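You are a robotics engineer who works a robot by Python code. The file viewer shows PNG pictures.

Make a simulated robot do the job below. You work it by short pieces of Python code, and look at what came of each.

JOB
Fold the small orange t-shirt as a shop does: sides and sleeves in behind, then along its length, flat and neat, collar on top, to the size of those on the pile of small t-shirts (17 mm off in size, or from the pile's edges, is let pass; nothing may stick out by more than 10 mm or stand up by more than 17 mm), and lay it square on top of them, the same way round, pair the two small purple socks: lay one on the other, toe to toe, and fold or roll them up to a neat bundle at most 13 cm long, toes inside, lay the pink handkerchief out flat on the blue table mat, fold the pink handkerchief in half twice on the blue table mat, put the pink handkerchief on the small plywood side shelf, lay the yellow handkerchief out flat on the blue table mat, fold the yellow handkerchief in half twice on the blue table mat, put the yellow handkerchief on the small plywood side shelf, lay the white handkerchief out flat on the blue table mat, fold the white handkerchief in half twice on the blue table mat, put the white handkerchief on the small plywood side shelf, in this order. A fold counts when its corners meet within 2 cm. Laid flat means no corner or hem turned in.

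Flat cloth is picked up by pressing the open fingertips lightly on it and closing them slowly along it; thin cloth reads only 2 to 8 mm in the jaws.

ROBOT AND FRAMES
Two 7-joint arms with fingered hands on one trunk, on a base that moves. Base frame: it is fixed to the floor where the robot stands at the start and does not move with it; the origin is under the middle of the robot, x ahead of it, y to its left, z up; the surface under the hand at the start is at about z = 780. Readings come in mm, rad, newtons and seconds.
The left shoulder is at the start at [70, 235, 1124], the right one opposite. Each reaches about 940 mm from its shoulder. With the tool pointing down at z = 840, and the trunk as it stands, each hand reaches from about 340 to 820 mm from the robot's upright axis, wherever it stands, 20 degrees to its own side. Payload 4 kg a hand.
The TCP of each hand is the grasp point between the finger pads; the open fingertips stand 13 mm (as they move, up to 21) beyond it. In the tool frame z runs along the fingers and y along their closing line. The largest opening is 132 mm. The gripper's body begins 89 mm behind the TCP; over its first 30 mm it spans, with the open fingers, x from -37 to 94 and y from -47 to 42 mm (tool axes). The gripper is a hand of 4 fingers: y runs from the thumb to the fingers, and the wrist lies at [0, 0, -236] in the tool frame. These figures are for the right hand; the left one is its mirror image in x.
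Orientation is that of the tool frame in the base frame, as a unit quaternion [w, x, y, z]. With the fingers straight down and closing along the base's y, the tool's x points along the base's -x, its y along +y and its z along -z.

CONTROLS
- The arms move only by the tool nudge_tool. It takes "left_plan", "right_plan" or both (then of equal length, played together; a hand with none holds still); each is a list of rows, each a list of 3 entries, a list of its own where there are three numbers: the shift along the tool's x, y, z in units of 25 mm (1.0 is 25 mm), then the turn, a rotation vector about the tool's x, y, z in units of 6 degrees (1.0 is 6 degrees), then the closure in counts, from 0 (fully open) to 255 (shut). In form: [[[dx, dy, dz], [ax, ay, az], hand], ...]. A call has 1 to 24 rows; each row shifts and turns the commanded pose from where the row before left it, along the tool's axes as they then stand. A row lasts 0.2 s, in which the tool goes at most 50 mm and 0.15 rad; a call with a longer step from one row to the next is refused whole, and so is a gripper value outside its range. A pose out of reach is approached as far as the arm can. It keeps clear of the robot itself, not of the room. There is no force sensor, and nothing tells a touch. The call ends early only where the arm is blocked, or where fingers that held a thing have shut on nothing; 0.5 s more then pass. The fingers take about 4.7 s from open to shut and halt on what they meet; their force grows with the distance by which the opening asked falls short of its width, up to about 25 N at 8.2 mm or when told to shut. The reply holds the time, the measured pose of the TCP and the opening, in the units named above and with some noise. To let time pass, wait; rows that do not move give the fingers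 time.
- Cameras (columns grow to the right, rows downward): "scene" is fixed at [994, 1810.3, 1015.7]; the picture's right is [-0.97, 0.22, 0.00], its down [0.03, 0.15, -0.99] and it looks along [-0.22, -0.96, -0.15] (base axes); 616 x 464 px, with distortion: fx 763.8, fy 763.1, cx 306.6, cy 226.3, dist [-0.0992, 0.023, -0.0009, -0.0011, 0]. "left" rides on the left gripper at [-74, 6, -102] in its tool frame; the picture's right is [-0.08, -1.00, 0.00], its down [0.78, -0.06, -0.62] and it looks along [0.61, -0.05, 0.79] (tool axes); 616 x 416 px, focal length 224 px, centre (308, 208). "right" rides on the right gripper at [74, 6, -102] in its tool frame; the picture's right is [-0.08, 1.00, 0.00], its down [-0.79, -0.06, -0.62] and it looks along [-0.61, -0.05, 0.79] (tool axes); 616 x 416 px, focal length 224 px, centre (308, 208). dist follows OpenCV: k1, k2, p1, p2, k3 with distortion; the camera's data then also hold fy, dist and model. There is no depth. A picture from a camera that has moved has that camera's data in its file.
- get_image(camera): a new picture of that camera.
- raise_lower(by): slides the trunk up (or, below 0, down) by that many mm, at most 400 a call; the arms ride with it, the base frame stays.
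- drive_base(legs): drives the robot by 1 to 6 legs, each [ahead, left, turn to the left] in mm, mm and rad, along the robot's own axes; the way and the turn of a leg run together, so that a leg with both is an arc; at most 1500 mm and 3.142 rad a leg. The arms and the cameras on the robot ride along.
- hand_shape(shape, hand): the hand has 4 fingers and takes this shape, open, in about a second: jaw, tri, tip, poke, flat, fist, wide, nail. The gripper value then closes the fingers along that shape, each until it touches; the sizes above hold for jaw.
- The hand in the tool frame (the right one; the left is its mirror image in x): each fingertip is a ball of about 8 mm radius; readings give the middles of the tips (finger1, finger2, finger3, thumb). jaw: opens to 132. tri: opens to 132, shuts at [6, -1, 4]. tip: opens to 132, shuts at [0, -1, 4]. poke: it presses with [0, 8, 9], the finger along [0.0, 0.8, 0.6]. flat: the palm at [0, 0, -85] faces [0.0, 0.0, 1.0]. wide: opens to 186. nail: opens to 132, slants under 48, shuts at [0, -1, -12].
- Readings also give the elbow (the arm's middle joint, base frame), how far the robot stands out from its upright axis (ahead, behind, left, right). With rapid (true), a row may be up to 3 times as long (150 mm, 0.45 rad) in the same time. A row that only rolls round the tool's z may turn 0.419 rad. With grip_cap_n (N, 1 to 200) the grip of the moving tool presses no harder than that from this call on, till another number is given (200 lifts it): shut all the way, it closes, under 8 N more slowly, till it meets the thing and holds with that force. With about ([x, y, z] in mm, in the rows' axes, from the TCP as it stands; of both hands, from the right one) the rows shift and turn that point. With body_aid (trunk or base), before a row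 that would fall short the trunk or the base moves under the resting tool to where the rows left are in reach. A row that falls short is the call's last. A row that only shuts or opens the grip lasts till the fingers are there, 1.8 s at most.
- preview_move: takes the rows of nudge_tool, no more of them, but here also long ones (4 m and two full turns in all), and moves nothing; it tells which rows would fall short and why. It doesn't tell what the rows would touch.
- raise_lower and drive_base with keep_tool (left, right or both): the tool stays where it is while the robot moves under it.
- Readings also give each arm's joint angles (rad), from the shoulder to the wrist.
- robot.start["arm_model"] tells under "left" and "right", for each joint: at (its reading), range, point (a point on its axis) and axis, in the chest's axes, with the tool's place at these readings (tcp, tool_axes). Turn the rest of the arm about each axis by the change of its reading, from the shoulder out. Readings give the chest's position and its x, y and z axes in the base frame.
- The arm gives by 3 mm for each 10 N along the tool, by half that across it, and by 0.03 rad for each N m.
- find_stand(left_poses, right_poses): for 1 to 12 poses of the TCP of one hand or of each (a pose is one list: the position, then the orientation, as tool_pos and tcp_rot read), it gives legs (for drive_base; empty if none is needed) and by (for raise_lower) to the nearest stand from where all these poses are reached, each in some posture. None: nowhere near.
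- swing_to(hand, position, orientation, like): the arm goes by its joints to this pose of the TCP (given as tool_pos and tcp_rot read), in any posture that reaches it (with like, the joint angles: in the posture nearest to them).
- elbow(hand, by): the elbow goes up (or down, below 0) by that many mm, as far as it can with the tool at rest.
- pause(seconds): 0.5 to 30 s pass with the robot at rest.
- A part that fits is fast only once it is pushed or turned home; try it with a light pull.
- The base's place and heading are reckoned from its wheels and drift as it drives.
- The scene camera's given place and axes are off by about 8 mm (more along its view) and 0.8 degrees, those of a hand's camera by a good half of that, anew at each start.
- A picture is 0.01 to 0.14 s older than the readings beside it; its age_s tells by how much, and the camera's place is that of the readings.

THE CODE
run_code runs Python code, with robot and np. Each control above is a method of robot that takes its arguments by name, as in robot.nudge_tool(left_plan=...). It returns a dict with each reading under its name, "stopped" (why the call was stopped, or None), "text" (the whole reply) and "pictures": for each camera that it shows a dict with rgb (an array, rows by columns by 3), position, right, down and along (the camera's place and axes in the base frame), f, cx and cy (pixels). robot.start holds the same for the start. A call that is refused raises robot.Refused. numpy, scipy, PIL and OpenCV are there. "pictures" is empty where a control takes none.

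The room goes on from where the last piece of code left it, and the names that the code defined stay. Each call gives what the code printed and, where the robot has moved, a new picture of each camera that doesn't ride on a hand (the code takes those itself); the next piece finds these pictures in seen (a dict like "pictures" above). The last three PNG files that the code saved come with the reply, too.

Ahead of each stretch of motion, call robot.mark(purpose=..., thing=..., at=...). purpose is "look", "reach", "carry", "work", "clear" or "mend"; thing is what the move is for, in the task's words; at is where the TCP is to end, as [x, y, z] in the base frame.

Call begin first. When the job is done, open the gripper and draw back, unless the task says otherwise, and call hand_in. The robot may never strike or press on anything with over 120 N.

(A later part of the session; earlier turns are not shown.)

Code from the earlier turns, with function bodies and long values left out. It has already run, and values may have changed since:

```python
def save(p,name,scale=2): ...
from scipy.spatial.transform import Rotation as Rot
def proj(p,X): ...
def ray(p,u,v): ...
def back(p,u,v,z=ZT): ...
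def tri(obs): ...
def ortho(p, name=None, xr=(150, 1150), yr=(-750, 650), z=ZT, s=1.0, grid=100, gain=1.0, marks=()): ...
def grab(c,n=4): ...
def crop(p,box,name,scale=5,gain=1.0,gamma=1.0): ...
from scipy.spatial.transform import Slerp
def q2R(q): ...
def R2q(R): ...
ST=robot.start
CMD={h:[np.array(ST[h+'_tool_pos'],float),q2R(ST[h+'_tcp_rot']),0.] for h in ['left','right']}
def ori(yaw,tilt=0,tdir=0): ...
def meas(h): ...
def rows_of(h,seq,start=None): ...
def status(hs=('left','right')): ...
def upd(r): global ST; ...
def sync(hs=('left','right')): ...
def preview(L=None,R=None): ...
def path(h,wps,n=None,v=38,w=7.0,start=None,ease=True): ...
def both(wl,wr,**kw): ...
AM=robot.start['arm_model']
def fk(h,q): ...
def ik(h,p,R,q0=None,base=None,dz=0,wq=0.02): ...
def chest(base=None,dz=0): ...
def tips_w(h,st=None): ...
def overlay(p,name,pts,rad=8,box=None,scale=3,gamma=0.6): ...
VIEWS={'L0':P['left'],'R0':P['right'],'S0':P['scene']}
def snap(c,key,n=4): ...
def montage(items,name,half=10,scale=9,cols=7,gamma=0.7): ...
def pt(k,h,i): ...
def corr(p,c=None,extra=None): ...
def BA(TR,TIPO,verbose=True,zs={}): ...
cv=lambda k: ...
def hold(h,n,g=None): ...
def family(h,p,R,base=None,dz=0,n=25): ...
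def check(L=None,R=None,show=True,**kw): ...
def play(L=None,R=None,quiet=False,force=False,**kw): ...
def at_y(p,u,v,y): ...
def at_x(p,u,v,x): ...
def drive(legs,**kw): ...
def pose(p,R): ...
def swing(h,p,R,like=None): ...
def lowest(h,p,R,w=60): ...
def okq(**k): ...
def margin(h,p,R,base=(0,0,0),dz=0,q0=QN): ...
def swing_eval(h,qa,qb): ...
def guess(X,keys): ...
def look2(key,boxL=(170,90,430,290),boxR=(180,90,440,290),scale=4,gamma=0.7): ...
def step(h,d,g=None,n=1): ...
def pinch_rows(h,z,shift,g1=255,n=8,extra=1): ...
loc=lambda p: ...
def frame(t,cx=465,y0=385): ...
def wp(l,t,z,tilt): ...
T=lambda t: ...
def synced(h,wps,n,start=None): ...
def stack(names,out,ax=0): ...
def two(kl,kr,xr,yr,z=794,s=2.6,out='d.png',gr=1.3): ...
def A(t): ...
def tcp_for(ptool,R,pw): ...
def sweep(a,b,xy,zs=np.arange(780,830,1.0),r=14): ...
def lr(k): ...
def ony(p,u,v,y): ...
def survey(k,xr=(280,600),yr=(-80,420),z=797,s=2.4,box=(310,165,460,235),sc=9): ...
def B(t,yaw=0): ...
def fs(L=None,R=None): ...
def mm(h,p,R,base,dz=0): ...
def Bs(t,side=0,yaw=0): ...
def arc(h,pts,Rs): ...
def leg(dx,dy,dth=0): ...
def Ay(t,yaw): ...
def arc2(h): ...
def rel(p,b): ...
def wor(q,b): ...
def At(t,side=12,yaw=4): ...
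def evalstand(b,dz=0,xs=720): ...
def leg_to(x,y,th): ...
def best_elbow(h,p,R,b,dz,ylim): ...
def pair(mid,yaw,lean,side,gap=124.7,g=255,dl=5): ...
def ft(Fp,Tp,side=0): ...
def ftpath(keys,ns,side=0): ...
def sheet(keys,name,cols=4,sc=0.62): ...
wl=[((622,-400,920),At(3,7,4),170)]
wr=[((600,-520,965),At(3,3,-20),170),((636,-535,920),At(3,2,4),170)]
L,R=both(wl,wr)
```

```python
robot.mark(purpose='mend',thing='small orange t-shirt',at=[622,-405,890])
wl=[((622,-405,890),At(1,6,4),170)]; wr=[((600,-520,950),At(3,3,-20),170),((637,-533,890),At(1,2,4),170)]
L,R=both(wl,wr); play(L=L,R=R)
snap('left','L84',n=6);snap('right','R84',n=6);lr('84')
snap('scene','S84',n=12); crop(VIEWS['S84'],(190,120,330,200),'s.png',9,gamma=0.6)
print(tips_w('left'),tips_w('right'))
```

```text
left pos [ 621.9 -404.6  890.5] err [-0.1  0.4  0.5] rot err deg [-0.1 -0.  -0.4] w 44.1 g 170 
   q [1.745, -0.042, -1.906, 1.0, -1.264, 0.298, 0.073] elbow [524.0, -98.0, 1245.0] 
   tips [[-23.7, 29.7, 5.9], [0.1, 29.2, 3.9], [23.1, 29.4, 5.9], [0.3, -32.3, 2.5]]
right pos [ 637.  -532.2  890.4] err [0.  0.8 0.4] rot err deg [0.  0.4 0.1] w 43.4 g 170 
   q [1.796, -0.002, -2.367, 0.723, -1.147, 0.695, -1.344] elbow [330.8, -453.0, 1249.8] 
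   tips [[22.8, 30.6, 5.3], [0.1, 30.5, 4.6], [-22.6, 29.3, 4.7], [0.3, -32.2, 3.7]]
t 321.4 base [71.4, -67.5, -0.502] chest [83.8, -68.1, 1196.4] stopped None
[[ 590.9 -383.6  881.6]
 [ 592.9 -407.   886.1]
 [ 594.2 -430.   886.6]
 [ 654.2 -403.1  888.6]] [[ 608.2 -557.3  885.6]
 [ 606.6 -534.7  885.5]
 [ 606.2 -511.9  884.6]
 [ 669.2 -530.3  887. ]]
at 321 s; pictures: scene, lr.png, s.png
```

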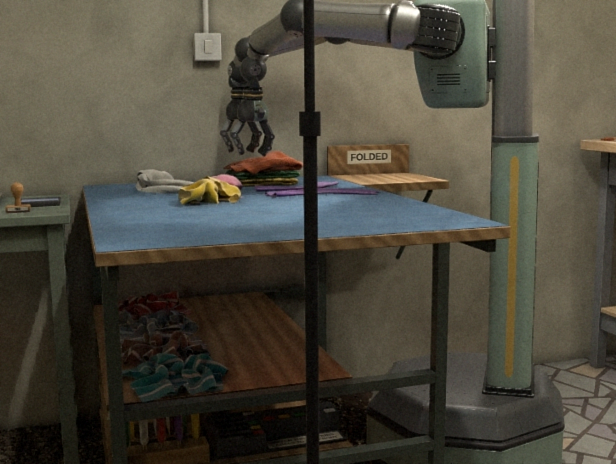

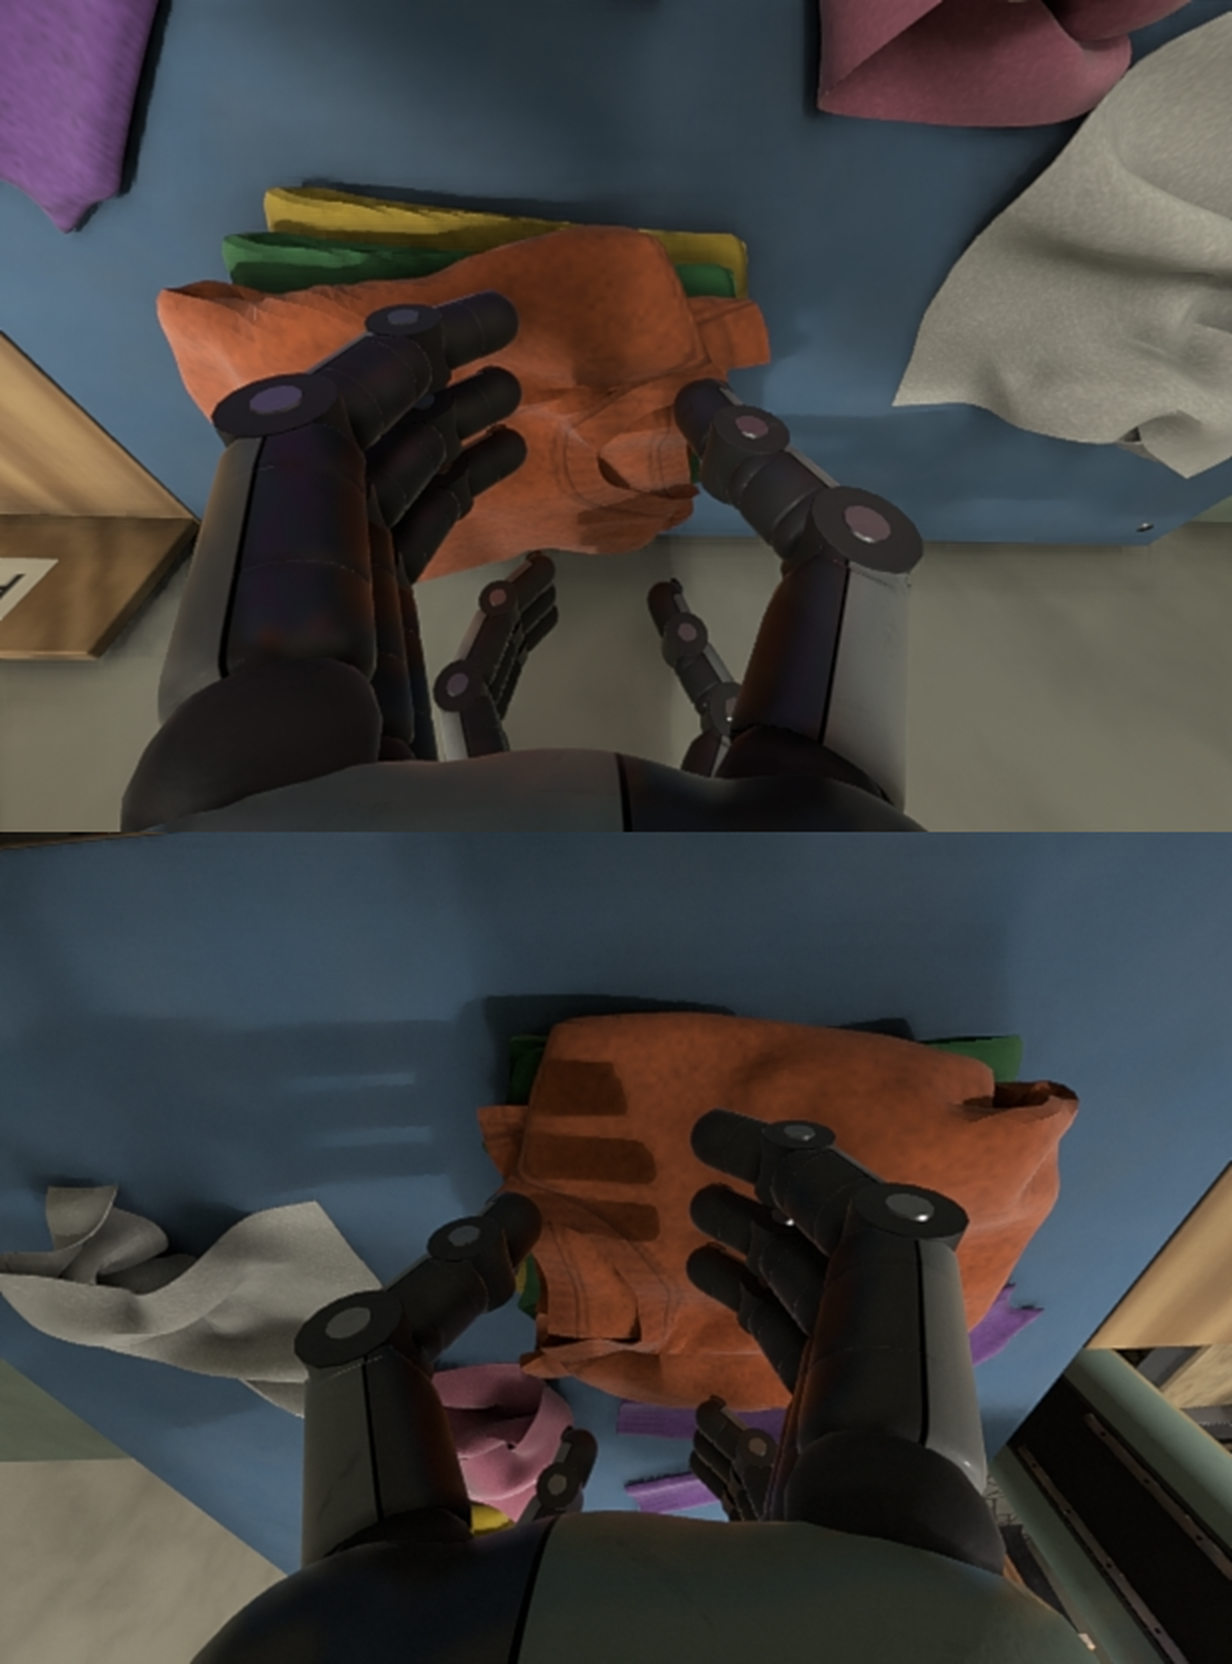

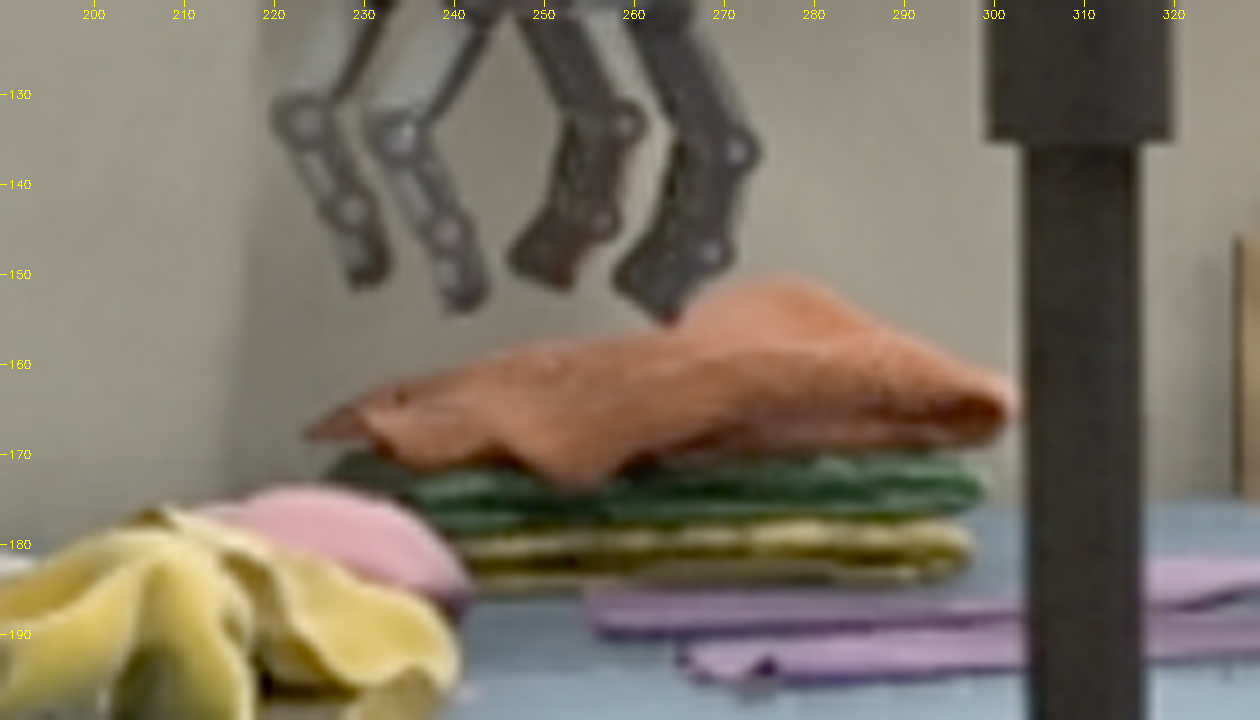

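```python
import cv2
from scipy.ndimage import gaussian_filter, median_filter
def warp(p,X,Y,z):
    P=np.stack([X,Y,np.full_like(X,z)],-1)-np.array(p['position'])
    zc=P@np.array(p['along']); u=p['cx']+p['f']*(P@np.array(p['right']))/zc; v=p['cy']+p['f']*(P@np.array(p['down']))/zc
    ok=(zc>10)&(u>1)&(u<614)&(v>1)&(v<414)
    return cv2.remap(p['rgb'].astype(np.float32),u.astype(np.float32),v.astype(np.float32),cv2.INTER_CUBIC),ok
def sweep(keys,xr,yr,zs,res=1.0,win=7,hp=4,maskf=None):
    xs=np.arange(xr[1],xr[0],-res); ys=np.arange(yr[1],yr[0],-res); Y,X=np.meshgrid(ys,xs); ps=[cv(k) for k in keys]; S=[]
    for z in zs:
        Gs=[]
        for p in ps:
            im,ok=warp(p,X,Y,float(z)); g=np.log(im.sum(2).clip(0)+10)
            if maskf is not None: ok=ok&maskf(im)
            g=gaussian_filter(g,0.7)-gaussian_filter(g,hp); g=np.clip(g,-0.06,0.06); Gs.append((g,ok))
        num=0;den=0
        for i in range(len(Gs)):
            for j in range(i+1,len(Gs)):
                w=(Gs[i][1]&Gs[j][1]).astype(np.float32); a=Gs[i][0]*w; b=Gs[j][0]*w; W=gaussian_filter(w,win)
                c=gaussian_filter(a*b,win)/np.sqrt(gaussian_filter(a*a,win)*gaussian_filter(b*b,win)+1e-12)
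                num=num+c*W; den=den+W
        S.append(num/np.maximum(den,0.5))
    S=np.array(S); k=S.argmax(0); return xs,ys,np.array(zs)[k],S.max(0)
orange=lambda im:(im[...,0]>1.45*im[...,1])&(im[...,0]>45)&(im[...,1]>im[...,2])
def hprint(xs,ys,Z,Cf,dx=15,dy=15,th=0.3):
    js=range(0,len(ys),dy); print('     '+' '.join('%4d'%ys[j] for j in js))
    for i in range(0,len(xs),dx): print('%4d '%xs[i]+' '.join(('%4d'%Z[i,j]) if Cf[i,j]>th else '   .' for j in js))
xs,ys,Z,Cf=sweep(['L82','L83','L81'],(460,700),(-590,-365),np.arange(810,895,1.5),maskf=orange); hprint(xs,ys,Z,Cf)
xs,ys,Z,Cf=sweep(['R82','R83','R84'],(460,700),(-590,-365),np.arange(810,895,1.5),maskf=orange); hprint(xs,ys,Z,Cf)
```

```text
     -365 -380 -395 -410 -425 -440 -455 -470 -485 -500 -515 -530 -545 -560 -575
 700    .    .    .    .    .    .    .    .    .    .  832  829  817  810    .
 685    .    .  846  847  831  832  837  837  841  844  838  829  825    .    .
 670    .    .  843  847  849  832  837  847  846  846  846  844  832  846    .
 655    .    .  849  849  850  810  853  849  849  849  850  849  849  849  841
 640    .    .    .    .  846  819  855  852  852  853  853  853  852  850  844
 625    .    .    .    .    .  867  855  853  858  858  856  856  856  852  841
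 610    .    .    .    .  859  861    .  852  813  811  810  859  858  849  840
 595    .    .  868    .    .  865  850    .    .    .    .  861  858  847  840
 580    .    .    .    .    .  859    .  855  864    .    .    .  859  858  841
 565    .    .    .    .    .  858    .  849  864  867    .    .  870  870  841
 550    .    .  811  811    .  855  859    .  865  867    .  873  874  868  859
 535    .    .    .    .    .  823    .  853  850  862  867  876  876  874    .
 520    .    .    .    .    .  867  864  853  852  856  858  852  876  874  864
 505    .    .    .    .    .  864  862  858  852  852  861  844  873  871    .
 490    .    .    .    .    .    .    .    .  852  852  853    .  829    .    .
 475    .    .    .    .  853  852  852  850  849  849  850  852  823  819    .
     -365 -380 -395 -410 -425 -440 -455 -470 -485 -500 -515 -530 -545 -560 -575
 700    .    .  816  816    .  816  811    .    .    .    .    .    .    .    .
 685    .    .  838  844  823  832  826    .    .    .  834    .    .    .    .
 670    .  810  817  856  834    .    .    .    .    .    .    .    .    .    .
 655    .  810  844  849  847    .    .    .    .    .    .    .    .    .  825
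 640  810    .  849  850  849  850    .    .    .    .    .    .    .    .  826
 625    .    .  810  879  850    .    .  892  862  862    .    .    .  844  826
 610    .    .  810  882  849    .    .  852    .  864    .    .  834  871  841
 595    .    .  837  862  868  853  849  855  859  865  862  859    .  870  844
 580    .    .    .  867  888  889  823  840  864  867  864  862    .  877  817
 565    .    .    .  870  892  856  855  853  864  867  868    .    .    .  856
 550    .  822  822    .    .  856  858  856  861  867  870  873    .  891  844
 535    .    .  843  856    .  859  861  862  853  864  868  874  877  880  856
 520    .    .    .  868    .  865  864  891  894  852  864    .  877  877  840
 505    .    .    .    .  894  867  862  858  850  852    .  877  879  874  826
 490    .    .    .    .    .  853  856  855  847  855  856  864  850  864    .
 475    .    .    .    .  852  850  850  849  847  849  855  855  849    .    .
at 321 s; pictures: none, as the robot has not moved
```

```python
robot.mark(purpose='mend',thing='small orange t-shirt',at=[618,-409,851])
L,R=both([((618,-409,851),At(0,4,4),170)],[((637,-533,850.5),At(0,1,4),170)],n=4)
sv={h:list(CMD[h]) for h in CMD}
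CMD['left']=list(L[-1]); CMD['right']=list(R[-1])
L+=pinch_rows('left',850,(0,0,0)); R+=pinch_rows('right',849.5,(0,0,0))
CMD.update(sv)
play(L=L,R=R)
L,R=both([((614,-409,890),At(0,4,4),255)],[((633,-533,890),At(0,1,4),255)],n=4); play(L=L,R=R)
snap('left','L85',n=6);snap('right','R85',n=6);lr('85')
snap('scene','S85',n=12); crop(VIEWS['S85'],(190,120,330,200),'s.png',9,gamma=0.6)
```

```text
left pos [ 617.7 -408.8  851.1] err [-0.3  0.2  1.1] rot err deg [ 0.  -0.1 -0.3] w 4.5 g 255.0 
   q [1.745, -0.131, -2.105, 0.939, -1.129, 0.442, 0.134] elbow [507.9, -121.0, 1235.8] 
   tips [[-23.4, 0.8, 1.0], [0.1, 14.5, 5.2], [22.5, 2.5, 2.2], [-0.3, -3.7, -0.8]]
right pos [ 637.5 -531.7  849.9] err [0.5 1.3 0.4] rot err deg [ 0.1  0.4 -0. ] w 1.8 g 255.0 
   q [1.709, -0.045, -2.428, 0.618, -1.103, 0.747, -1.349] elbow [339.9, -441.8, 1216.0] 
   tips [[22.6, -0.8, 0.0], [0.8, 14.7, 5.6], [-22.7, -0.1, 1.3], [0.1, 0.6, -2.0]]
t 326.0 base [71.4, -67.5, -0.502] chest [83.7, -67.9, 1194.6] stopped None
left pos [ 614.2 -408.1  891. ] err [0.2 0.9 1. ] rot err deg [ 0.  -0.1 -0.3] w 2.1 g 255 
   q [1.815, -0.113, -2.066, 0.983, -1.182, 0.466, 0.141] elbow [506.9, -115.2, 1261.0] 
   tips [[-22.6, -2.7, -0.4], [-0.3, 14.8, 6.1], [23.6, -2.1, 1.2], [-0.2, -1.8, -1.3]]
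right pos [ 633.3 -531.8  890.9] err [0.3 1.2 0.9] rot err deg [ 0.1  0.3 -0. ] w 0.0 g 255 
   q [1.798, -0.01, -2.391, 0.705, -1.152, 0.744, -1.356] elbow [331.8, -450.9, 1248.0] 
   tips [[23.2, -5.6, -0.8], [0.3, 14.5, 7.8], [-22.8, -5.3, -0.9], [1.0, 6.2, -4.2]]
t 327.3 base [71.4, -67.5, -0.502] chest [83.8, -67.9, 1194.6] stopped None
at 328 s; pictures: scene, lr.png, s.png
```

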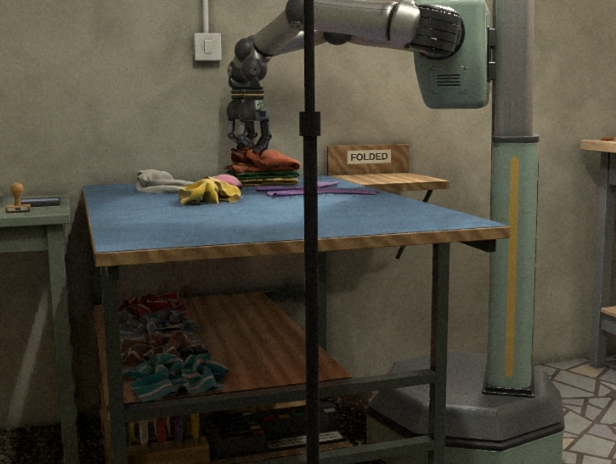

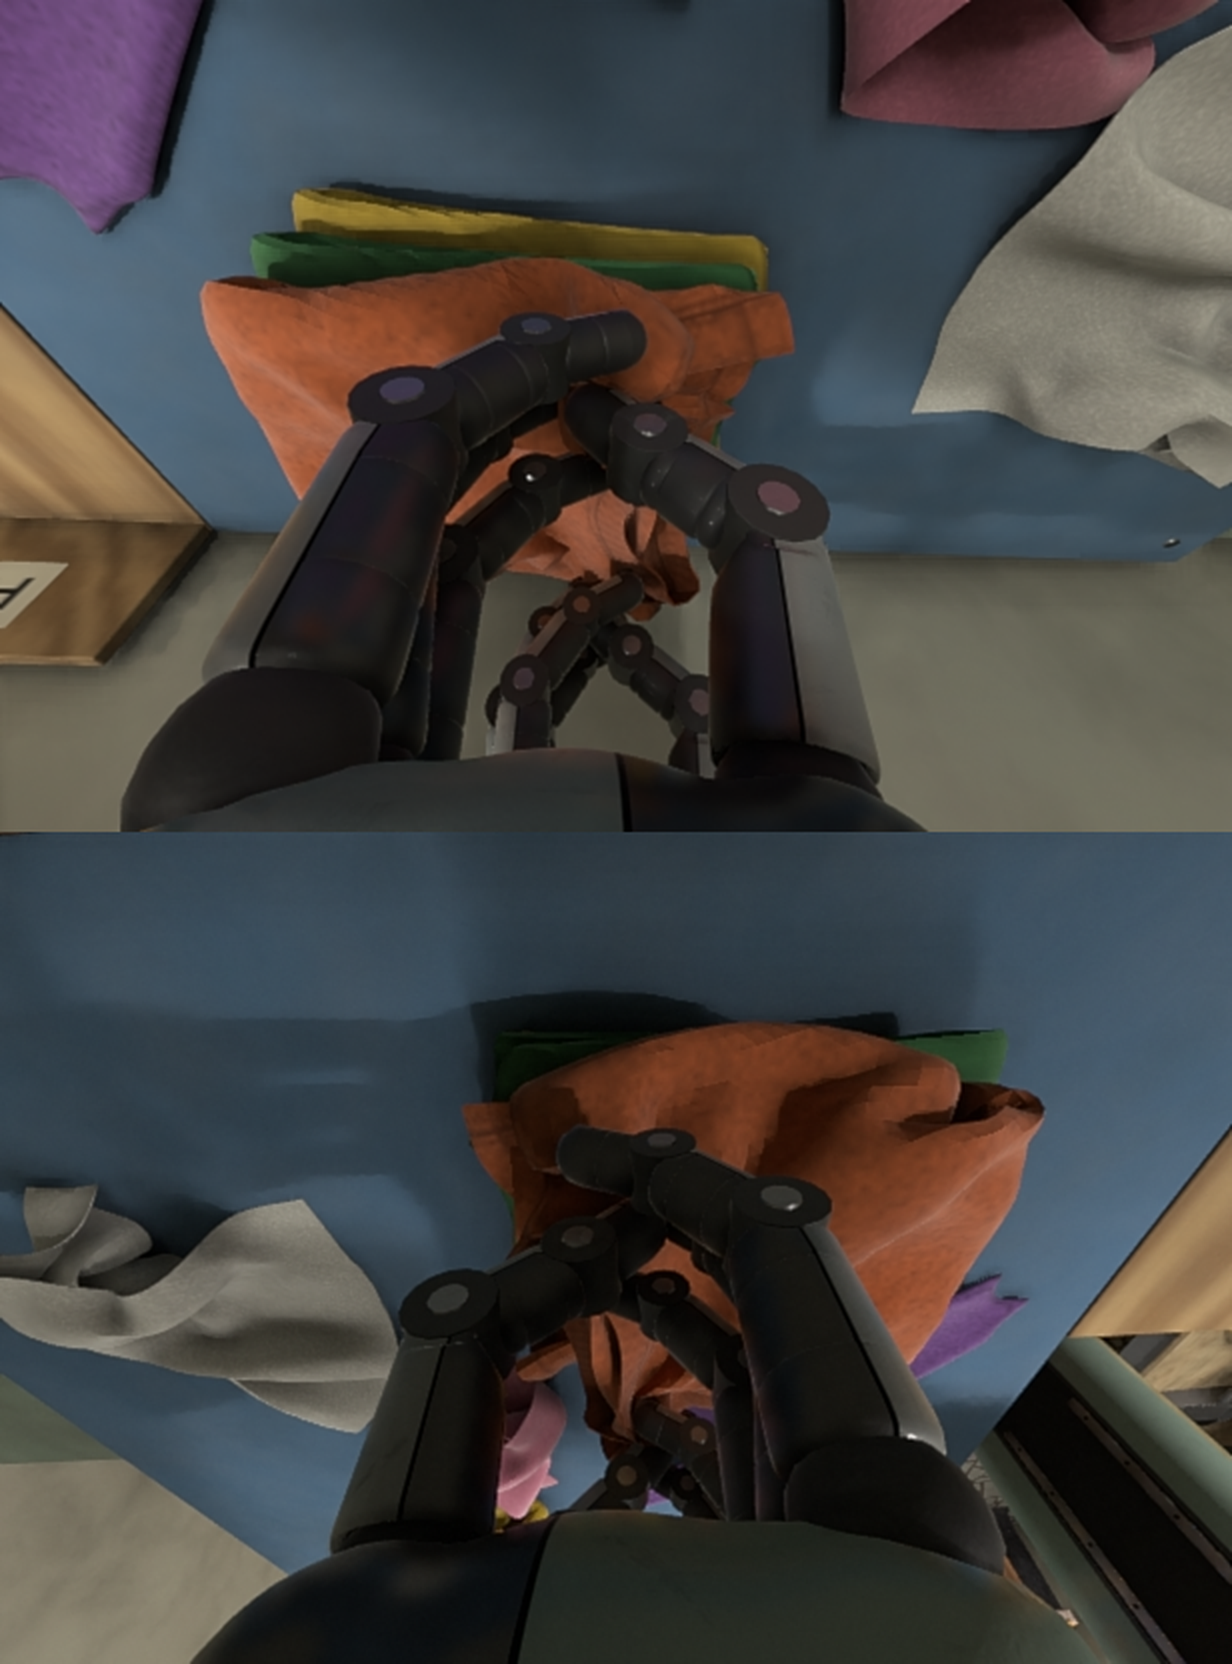

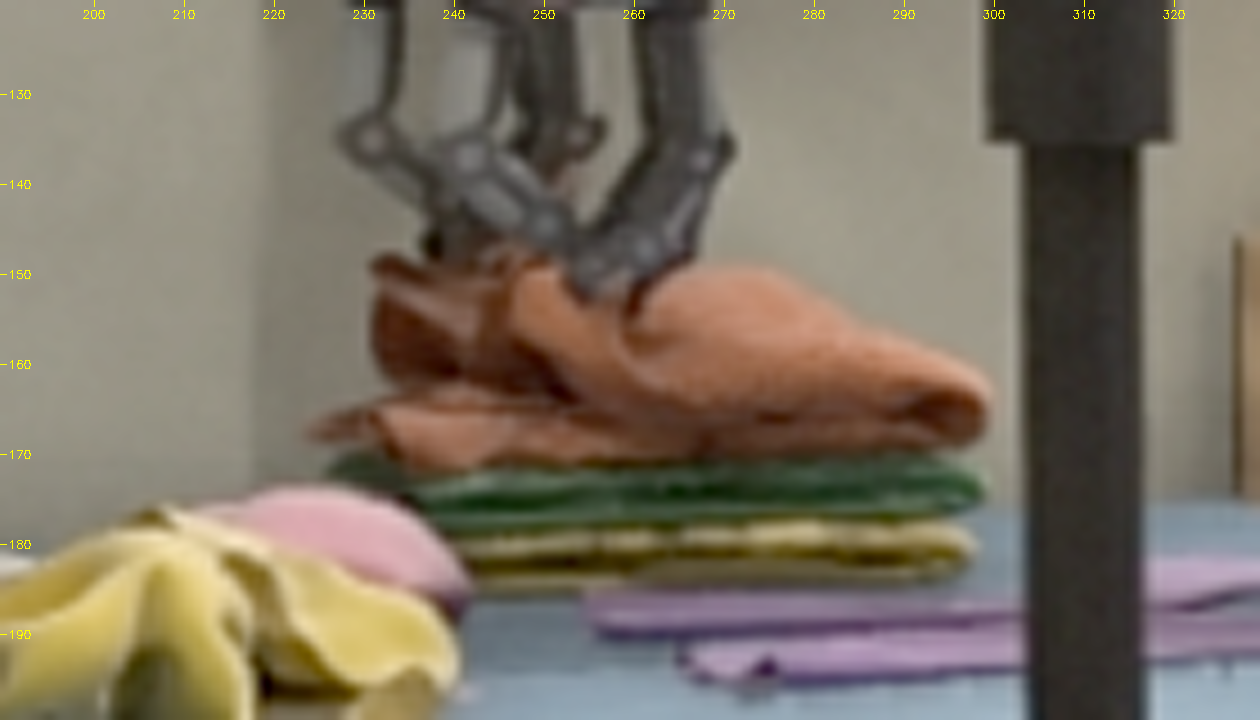

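```python
robot.mark(purpose='mend',thing='small orange t-shirt',at=[335,-415,840])
L,R=both([((585,-410,935),At(0,4,4),255),((530,-412,968),At(0,4,4),255)],[((600,-535,935),At(0,1,4),255),((542,-537,968),At(0,1,4),255)],n=6); play(L=L,R=R,quiet=True)
b=ST['robot x, y, heading']; drive([leg_to(b[0]-128,b[1]-6,b[2])])
snap('left','L86',n=6);snap('right','R86',n=6);lr('86')
snap('scene','S86',n=12); crop(VIEWS['S86'],(210,100,370,200),'s.png',8,gamma=0.6)
```

```text
['robot x, y, heading: [-59.9, -77.5, -0.495]', 'stands out: [700.0, 290.0, 300.0, 410.0]']
left pos [ 399.1 -416.7  968.2] err [0. 0. 0.] rot err deg [0. 0. 0.] w 0.0 g 255 
   q [1.979, -0.089, -1.93, 1.265, -1.246, 0.471, 0.372] elbow [365.9, -107.0, 1321.1] 
   tips [[-23.5, -5.6, -1.1], [0.0, 14.9, 7.4], [22.3, -4.2, 1.2], [0.3, 0.9, -2.3]]
right pos [ 412.3 -542.8  968.4] err [0. 0. 0.] rot err deg [0. 0. 0.] w 0.0 g 255 
   q [2.047, 0.347, -2.185, 1.318, -1.255, 0.517, -1.225] elbow [111.0, -543.0, 1333.0] 
   tips [[22.8, -12.2, -0.6], [0.3, 17.3, 9.9], [-23.5, -11.4, -0.7], [0.0, 5.6, 1.0]]
t 331.4 base [-59.9, -77.5, -0.495] chest [-47.9, -73.0, 1196.8] stopped None
at 332 s; pictures: scene, lr.png, s.png
```

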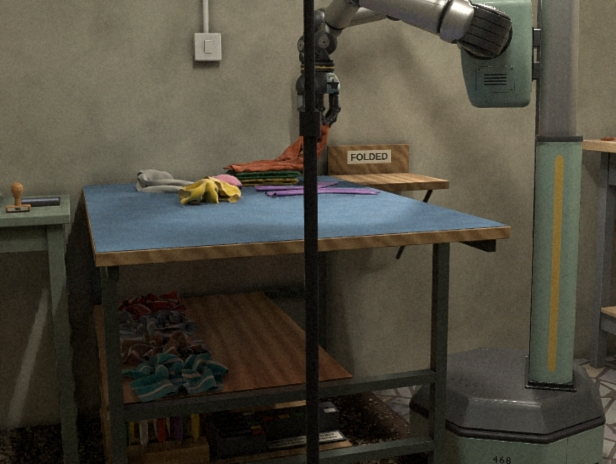

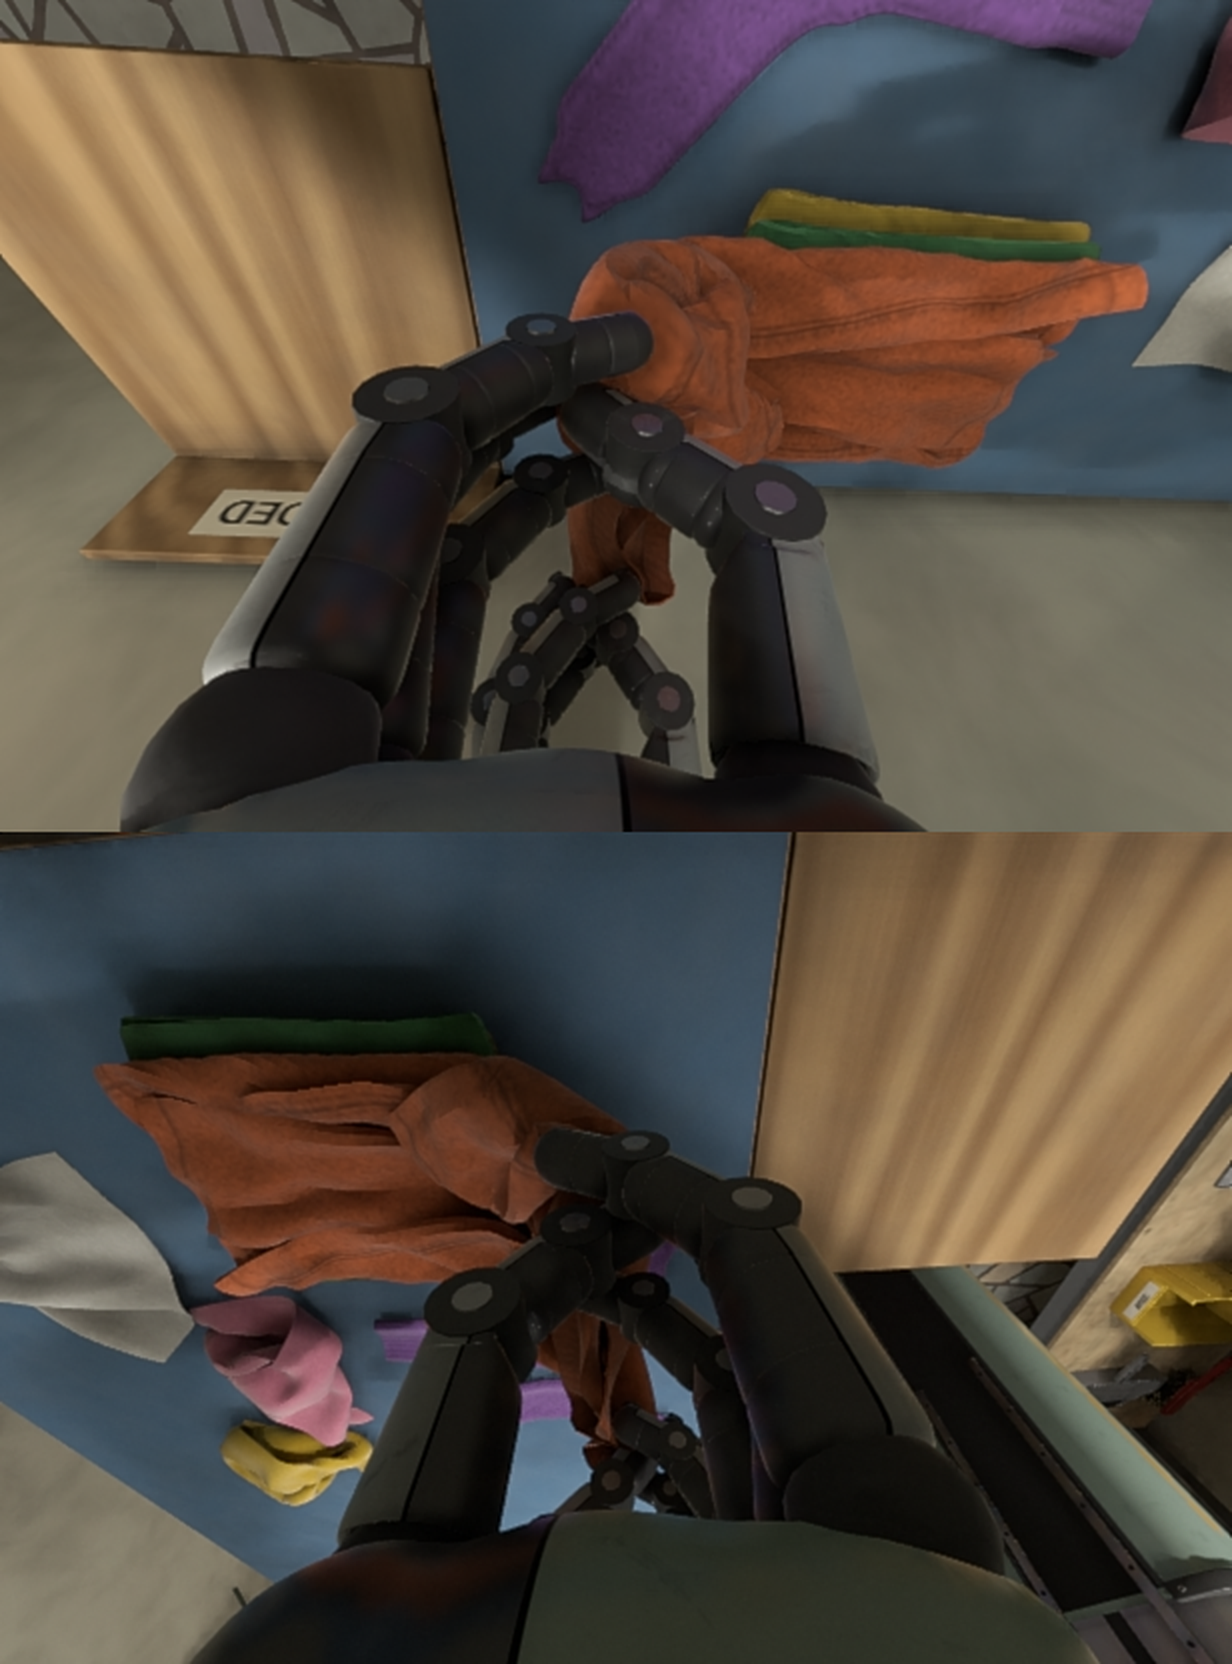

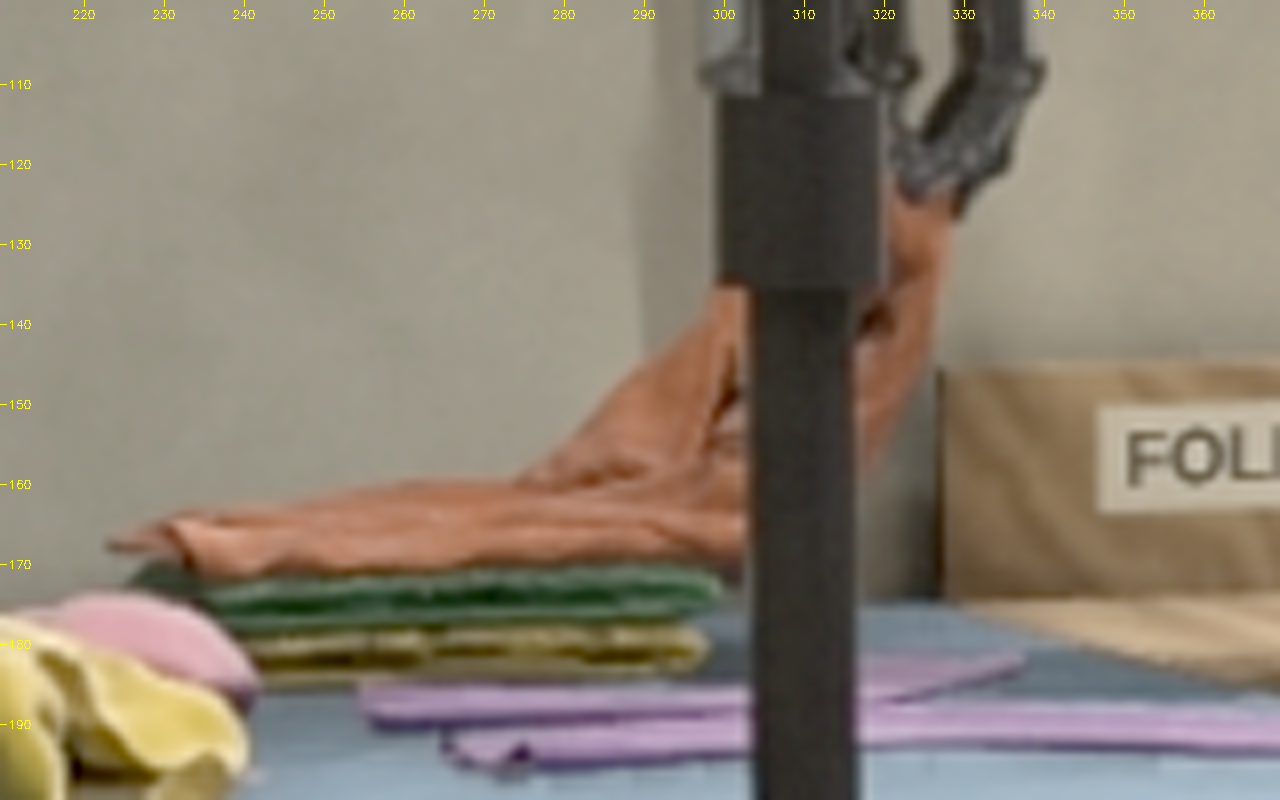

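```python
L,R=both([((352,-420,920),At(0,4,4),255),((318,-422,860),At(0,4,4),255),((306,-423,815),At(0,4,4),255)],[((364,-546,920),At(0,2,4),255),((328,-548,860),At(0,2,4),255),((316,-549,815),At(0,2,4),255)],n=8); play(L=L,R=R)
snap('left','L87',n=6);snap('right','R87',n=6);lr('87')
snap('scene','S87',n=12); crop(VIEWS['S87'],(220,120,390,210),'s.png',8,gamma=0.6)
```

```text
left pos [ 305.6 -422.4  815.7] err [-0.4  0.6  0.7] rot err deg [ 0.   0.1 -0. ] w 0.0 g 255 
   q [1.709, -0.187, -1.974, 1.382, -1.119, 0.164, 0.597] elbow [363.0, -143.0, 1228.9] 
   tips [[-23.5, -5.6, -1.1], [0.0, 14.9, 7.4], [22.3, -4.2, 1.2], [0.3, 0.9, -2.3]]
right pos [ 314.8 -548.2  815.5] err [-1.2  0.8  0.5] rot err deg [ 0.1 -0.1  0.1] w 0.0 g 255 
   q [1.827, 0.618, -2.18, 1.682, -1.1, 0.12, -1.107] elbow [58.0, -612.1, 1253.1] 
   tips [[22.8, -12.2, -0.6], [0.3, 17.3, 9.9], [-23.1, -12.2, -1.7], [0.5, 6.5, 0.4]]
t 333.9 base [-59.9, -77.4, -0.495] chest [-48.5, -73.1, 1196.7] stopped None
at 334 s; pictures: scene, lr.png, s.png
```

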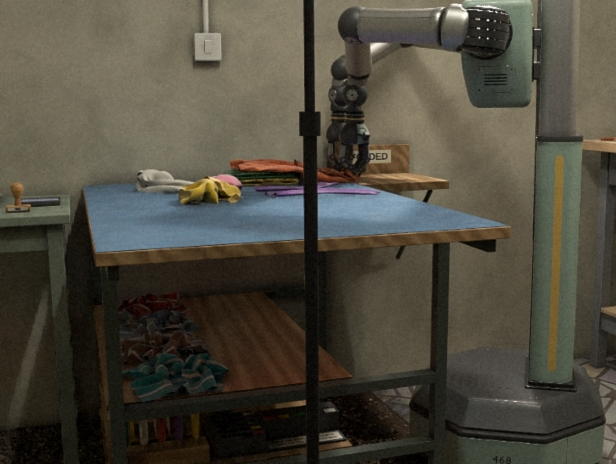

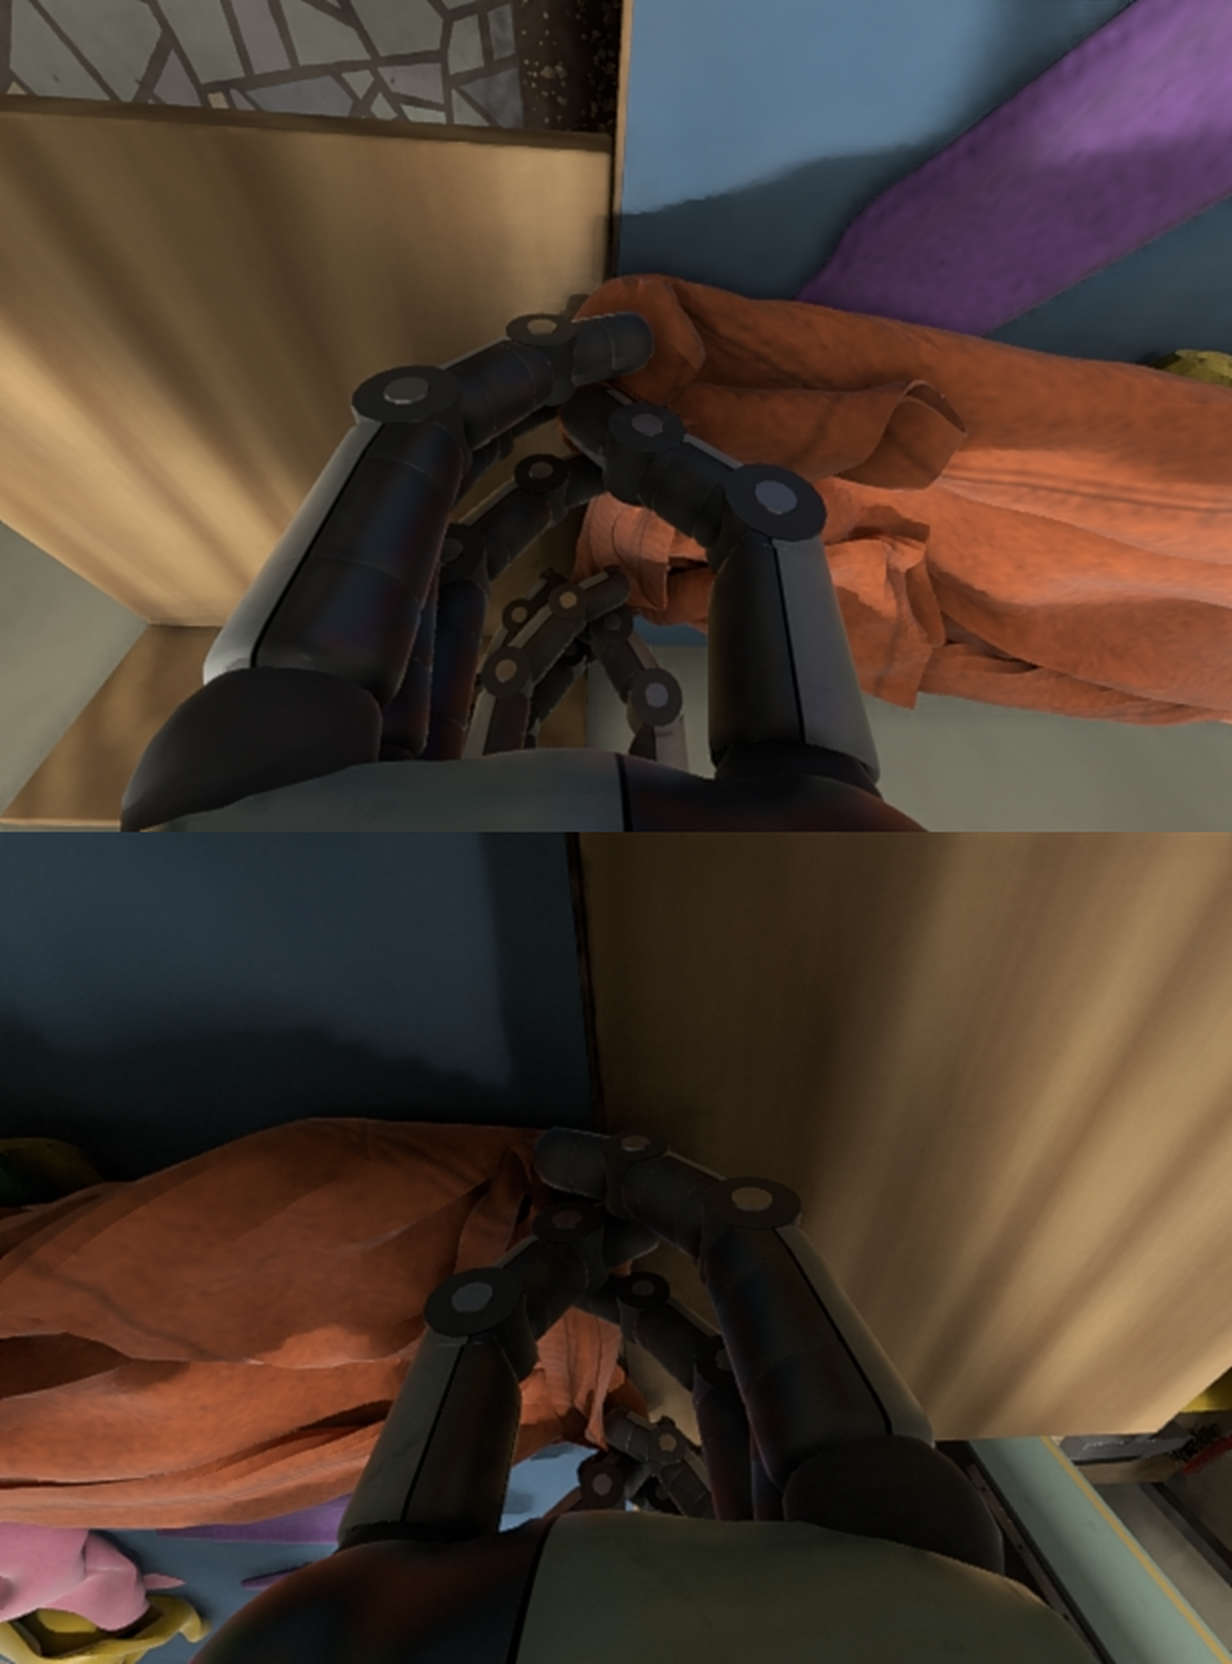

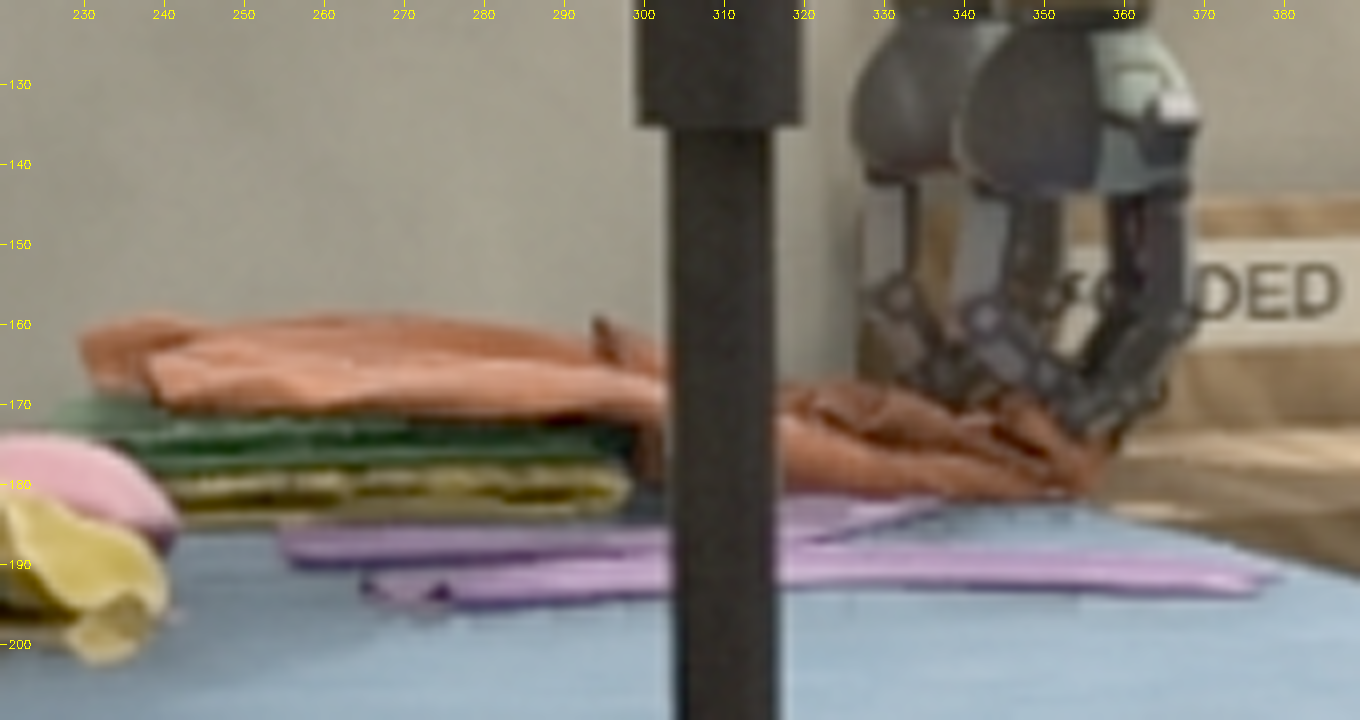

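```python
print(tri([(cv('L87'),305.5,75.5),(cv('L86'),216,34.5)]))
crop(VIEWS['L87'],(270,40,350,110),'a.png',10,gamma=0.6); crop(VIEWS['L86'],(180,0,260,70),'b.png',10,gamma=0.6)
for kk,xr,yr in [(['L86','L87'],(150,310),(-480,-360)),(['R86','R87'],(150,310),(-660,-500)),(['R86','R87'],(330,460),(-650,-590))]:
    xs,ys,Z,Cf=sweep(kk,xr,yr,np.arange(765,820,1.5),win=12,hp=8); hprint(xs,ys,Z,Cf,20,20)
```

```text
(array([ 301. , -364.7,  776.7]), [array([-0.2,  0.5]), array([ 0. , -0.3])])
     -360 -380 -400 -420 -440 -460
 310  783  786    .    .  798    .
 290  783  784  780    .    .    .
 270    .  765  765    .    .    .
 250    .  819  816  801    .    .
 230    .  814  799  780  772    .
 210    .  789  780  777  765    .
 190  796  772  771  775  765  784
 170  777  777  781  778  775  775
     -500 -520 -540 -560 -580 -600 -620 -640
 310  768  771    .    .  772  783  819  781
 290  780    .  819    .  784  783  816  765
 270    .  807  814  819  817  819  783  765
 250  784  796  807  819  810  814  819  765
 230  783  789  799  799  792  789  786  778
 210  772  780  783  777  774  768  765  765
 190  765  775  777  774  772  777  786  772
 170  775  774  775  775  778  771  769  765
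     -590 -610 -630
 460  765  781  784
 440  766  781  786
 420  780  774  814
 400    .  780  768
 380    .  780  781
 360  771  772  819
 340    .  775  786
at 334 s; pictures: a.png, b.png
```

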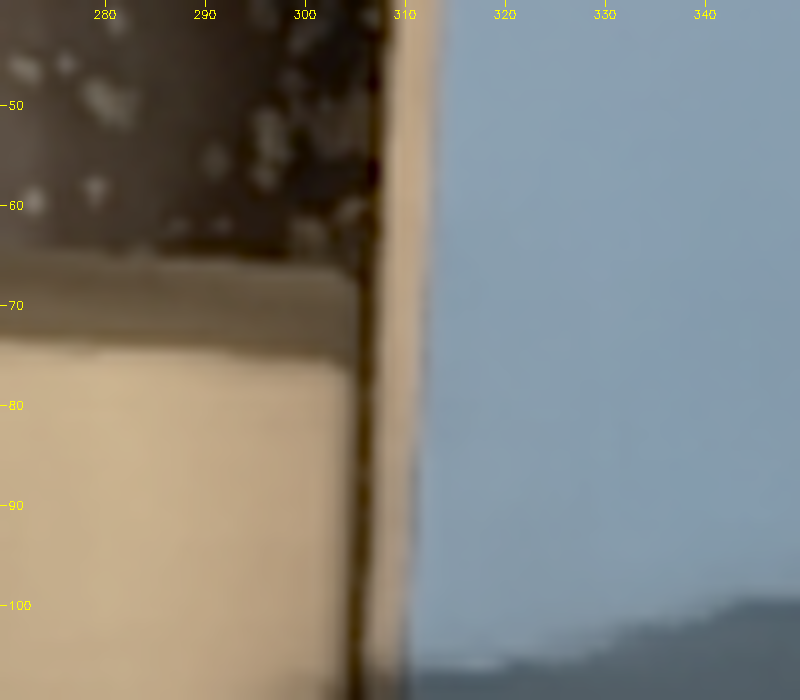

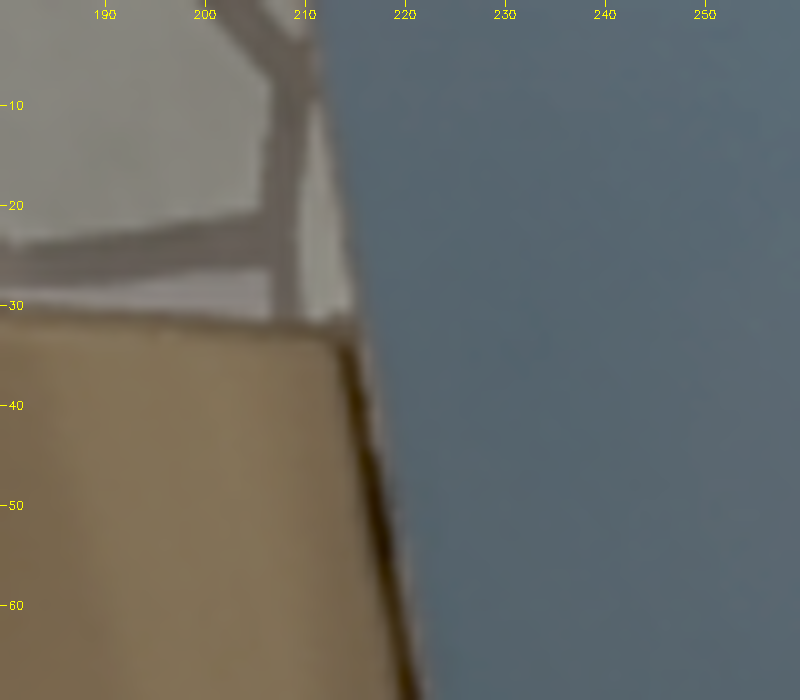

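```python
def seqs(h,parts):
    out=[]; st=CMD[h]
    for wps,n in parts:
        s=path(h,wps,n=n,start=st,ease=False); out+=s; st=s[-1]
    return out
def lin(h,keys,start=None):
    """keys: (pos,Rot,g,n) straight pieces with the grip interpolated too"""
    p,R,g=start or CMD[h]; out=[]
    for (p2,R2,g2,n) in keys:
        p2=np.array(p2,float); sl=Slerp([0,1],Rot.concatenate([R,R2]))
        for i in range(n):
            f=(i+1)/n; out.append((p+(p2-p)*f,sl([f])[0],g+(g2-g)*f))
        p,R,g=p2,R2,g2
    return out
robot.mark(purpose='mend',thing='small orange t-shirt',at=[300,-423,900])
L=lin('left',[((296,-423,808),At(-6,4,4),200,4),((252,-426,808),At(-14,4,4),180,3),((255,-424,840),At(-14,4,4),170,2),((300,-412,885),At(-8,4,4),160,2),((350,-400,925),At(0,4,4),150,3)])
R=lin('right',[((306,-549,808),At(-6,2,4),200,4),((262,-552,808),At(-16,2,4),180,3),((265,-550,840),At(-16,2,4),170,2),((320,-545,885),At(-8,2,4),160,2),((385,-535,925),At(0,2,4),150,3)])
play(L=L,R=R)
snap('left','L88',n=6);snap('right','R88',n=6);lr('88')
snap('scene','S88',n=12); crop(VIEWS['S88'],(220,120,390,210),'s.png',8,gamma=0.6)
```

```text
left pos [ 350.2 -400.1  925.4] err [ 0.2 -0.1  0.4] rot err deg [-0.1 -0.1 -0.1] w 53.2 g 150.0 
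   q [1.899, -0.049, -1.873, 1.471, -1.227, 0.312, 0.541] elbow [382.0, -100.9, 1299.1] 
   tips [[-22.8, 34.3, 5.6], [0.5, 34.9, 5.1], [23.0, 36.8, 5.1], [0.9, -35.5, 3.3]]
right pos [ 385.  -535.3  925.5] err [ 0.  -0.3  0.5] rot err deg [-0.   0.1 -0.2] w 50.8 g 150.0 
   q [1.953, 0.452, -2.084, 1.468, -1.276, 0.34, -1.159] elbow [95.9, -573.1, 1303.1] 
   tips [[22.5, 34.5, 6.0], [-0.1, 34.2, 5.3], [-23.4, 34.0, 4.3], [0.3, -34.6, 4.3]]
t 337.8 base [-59.9, -77.4, -0.495] chest [-48.0, -73.1, 1198.6] stopped None
at 338 s; pictures: scene, lr.png, s.png
```

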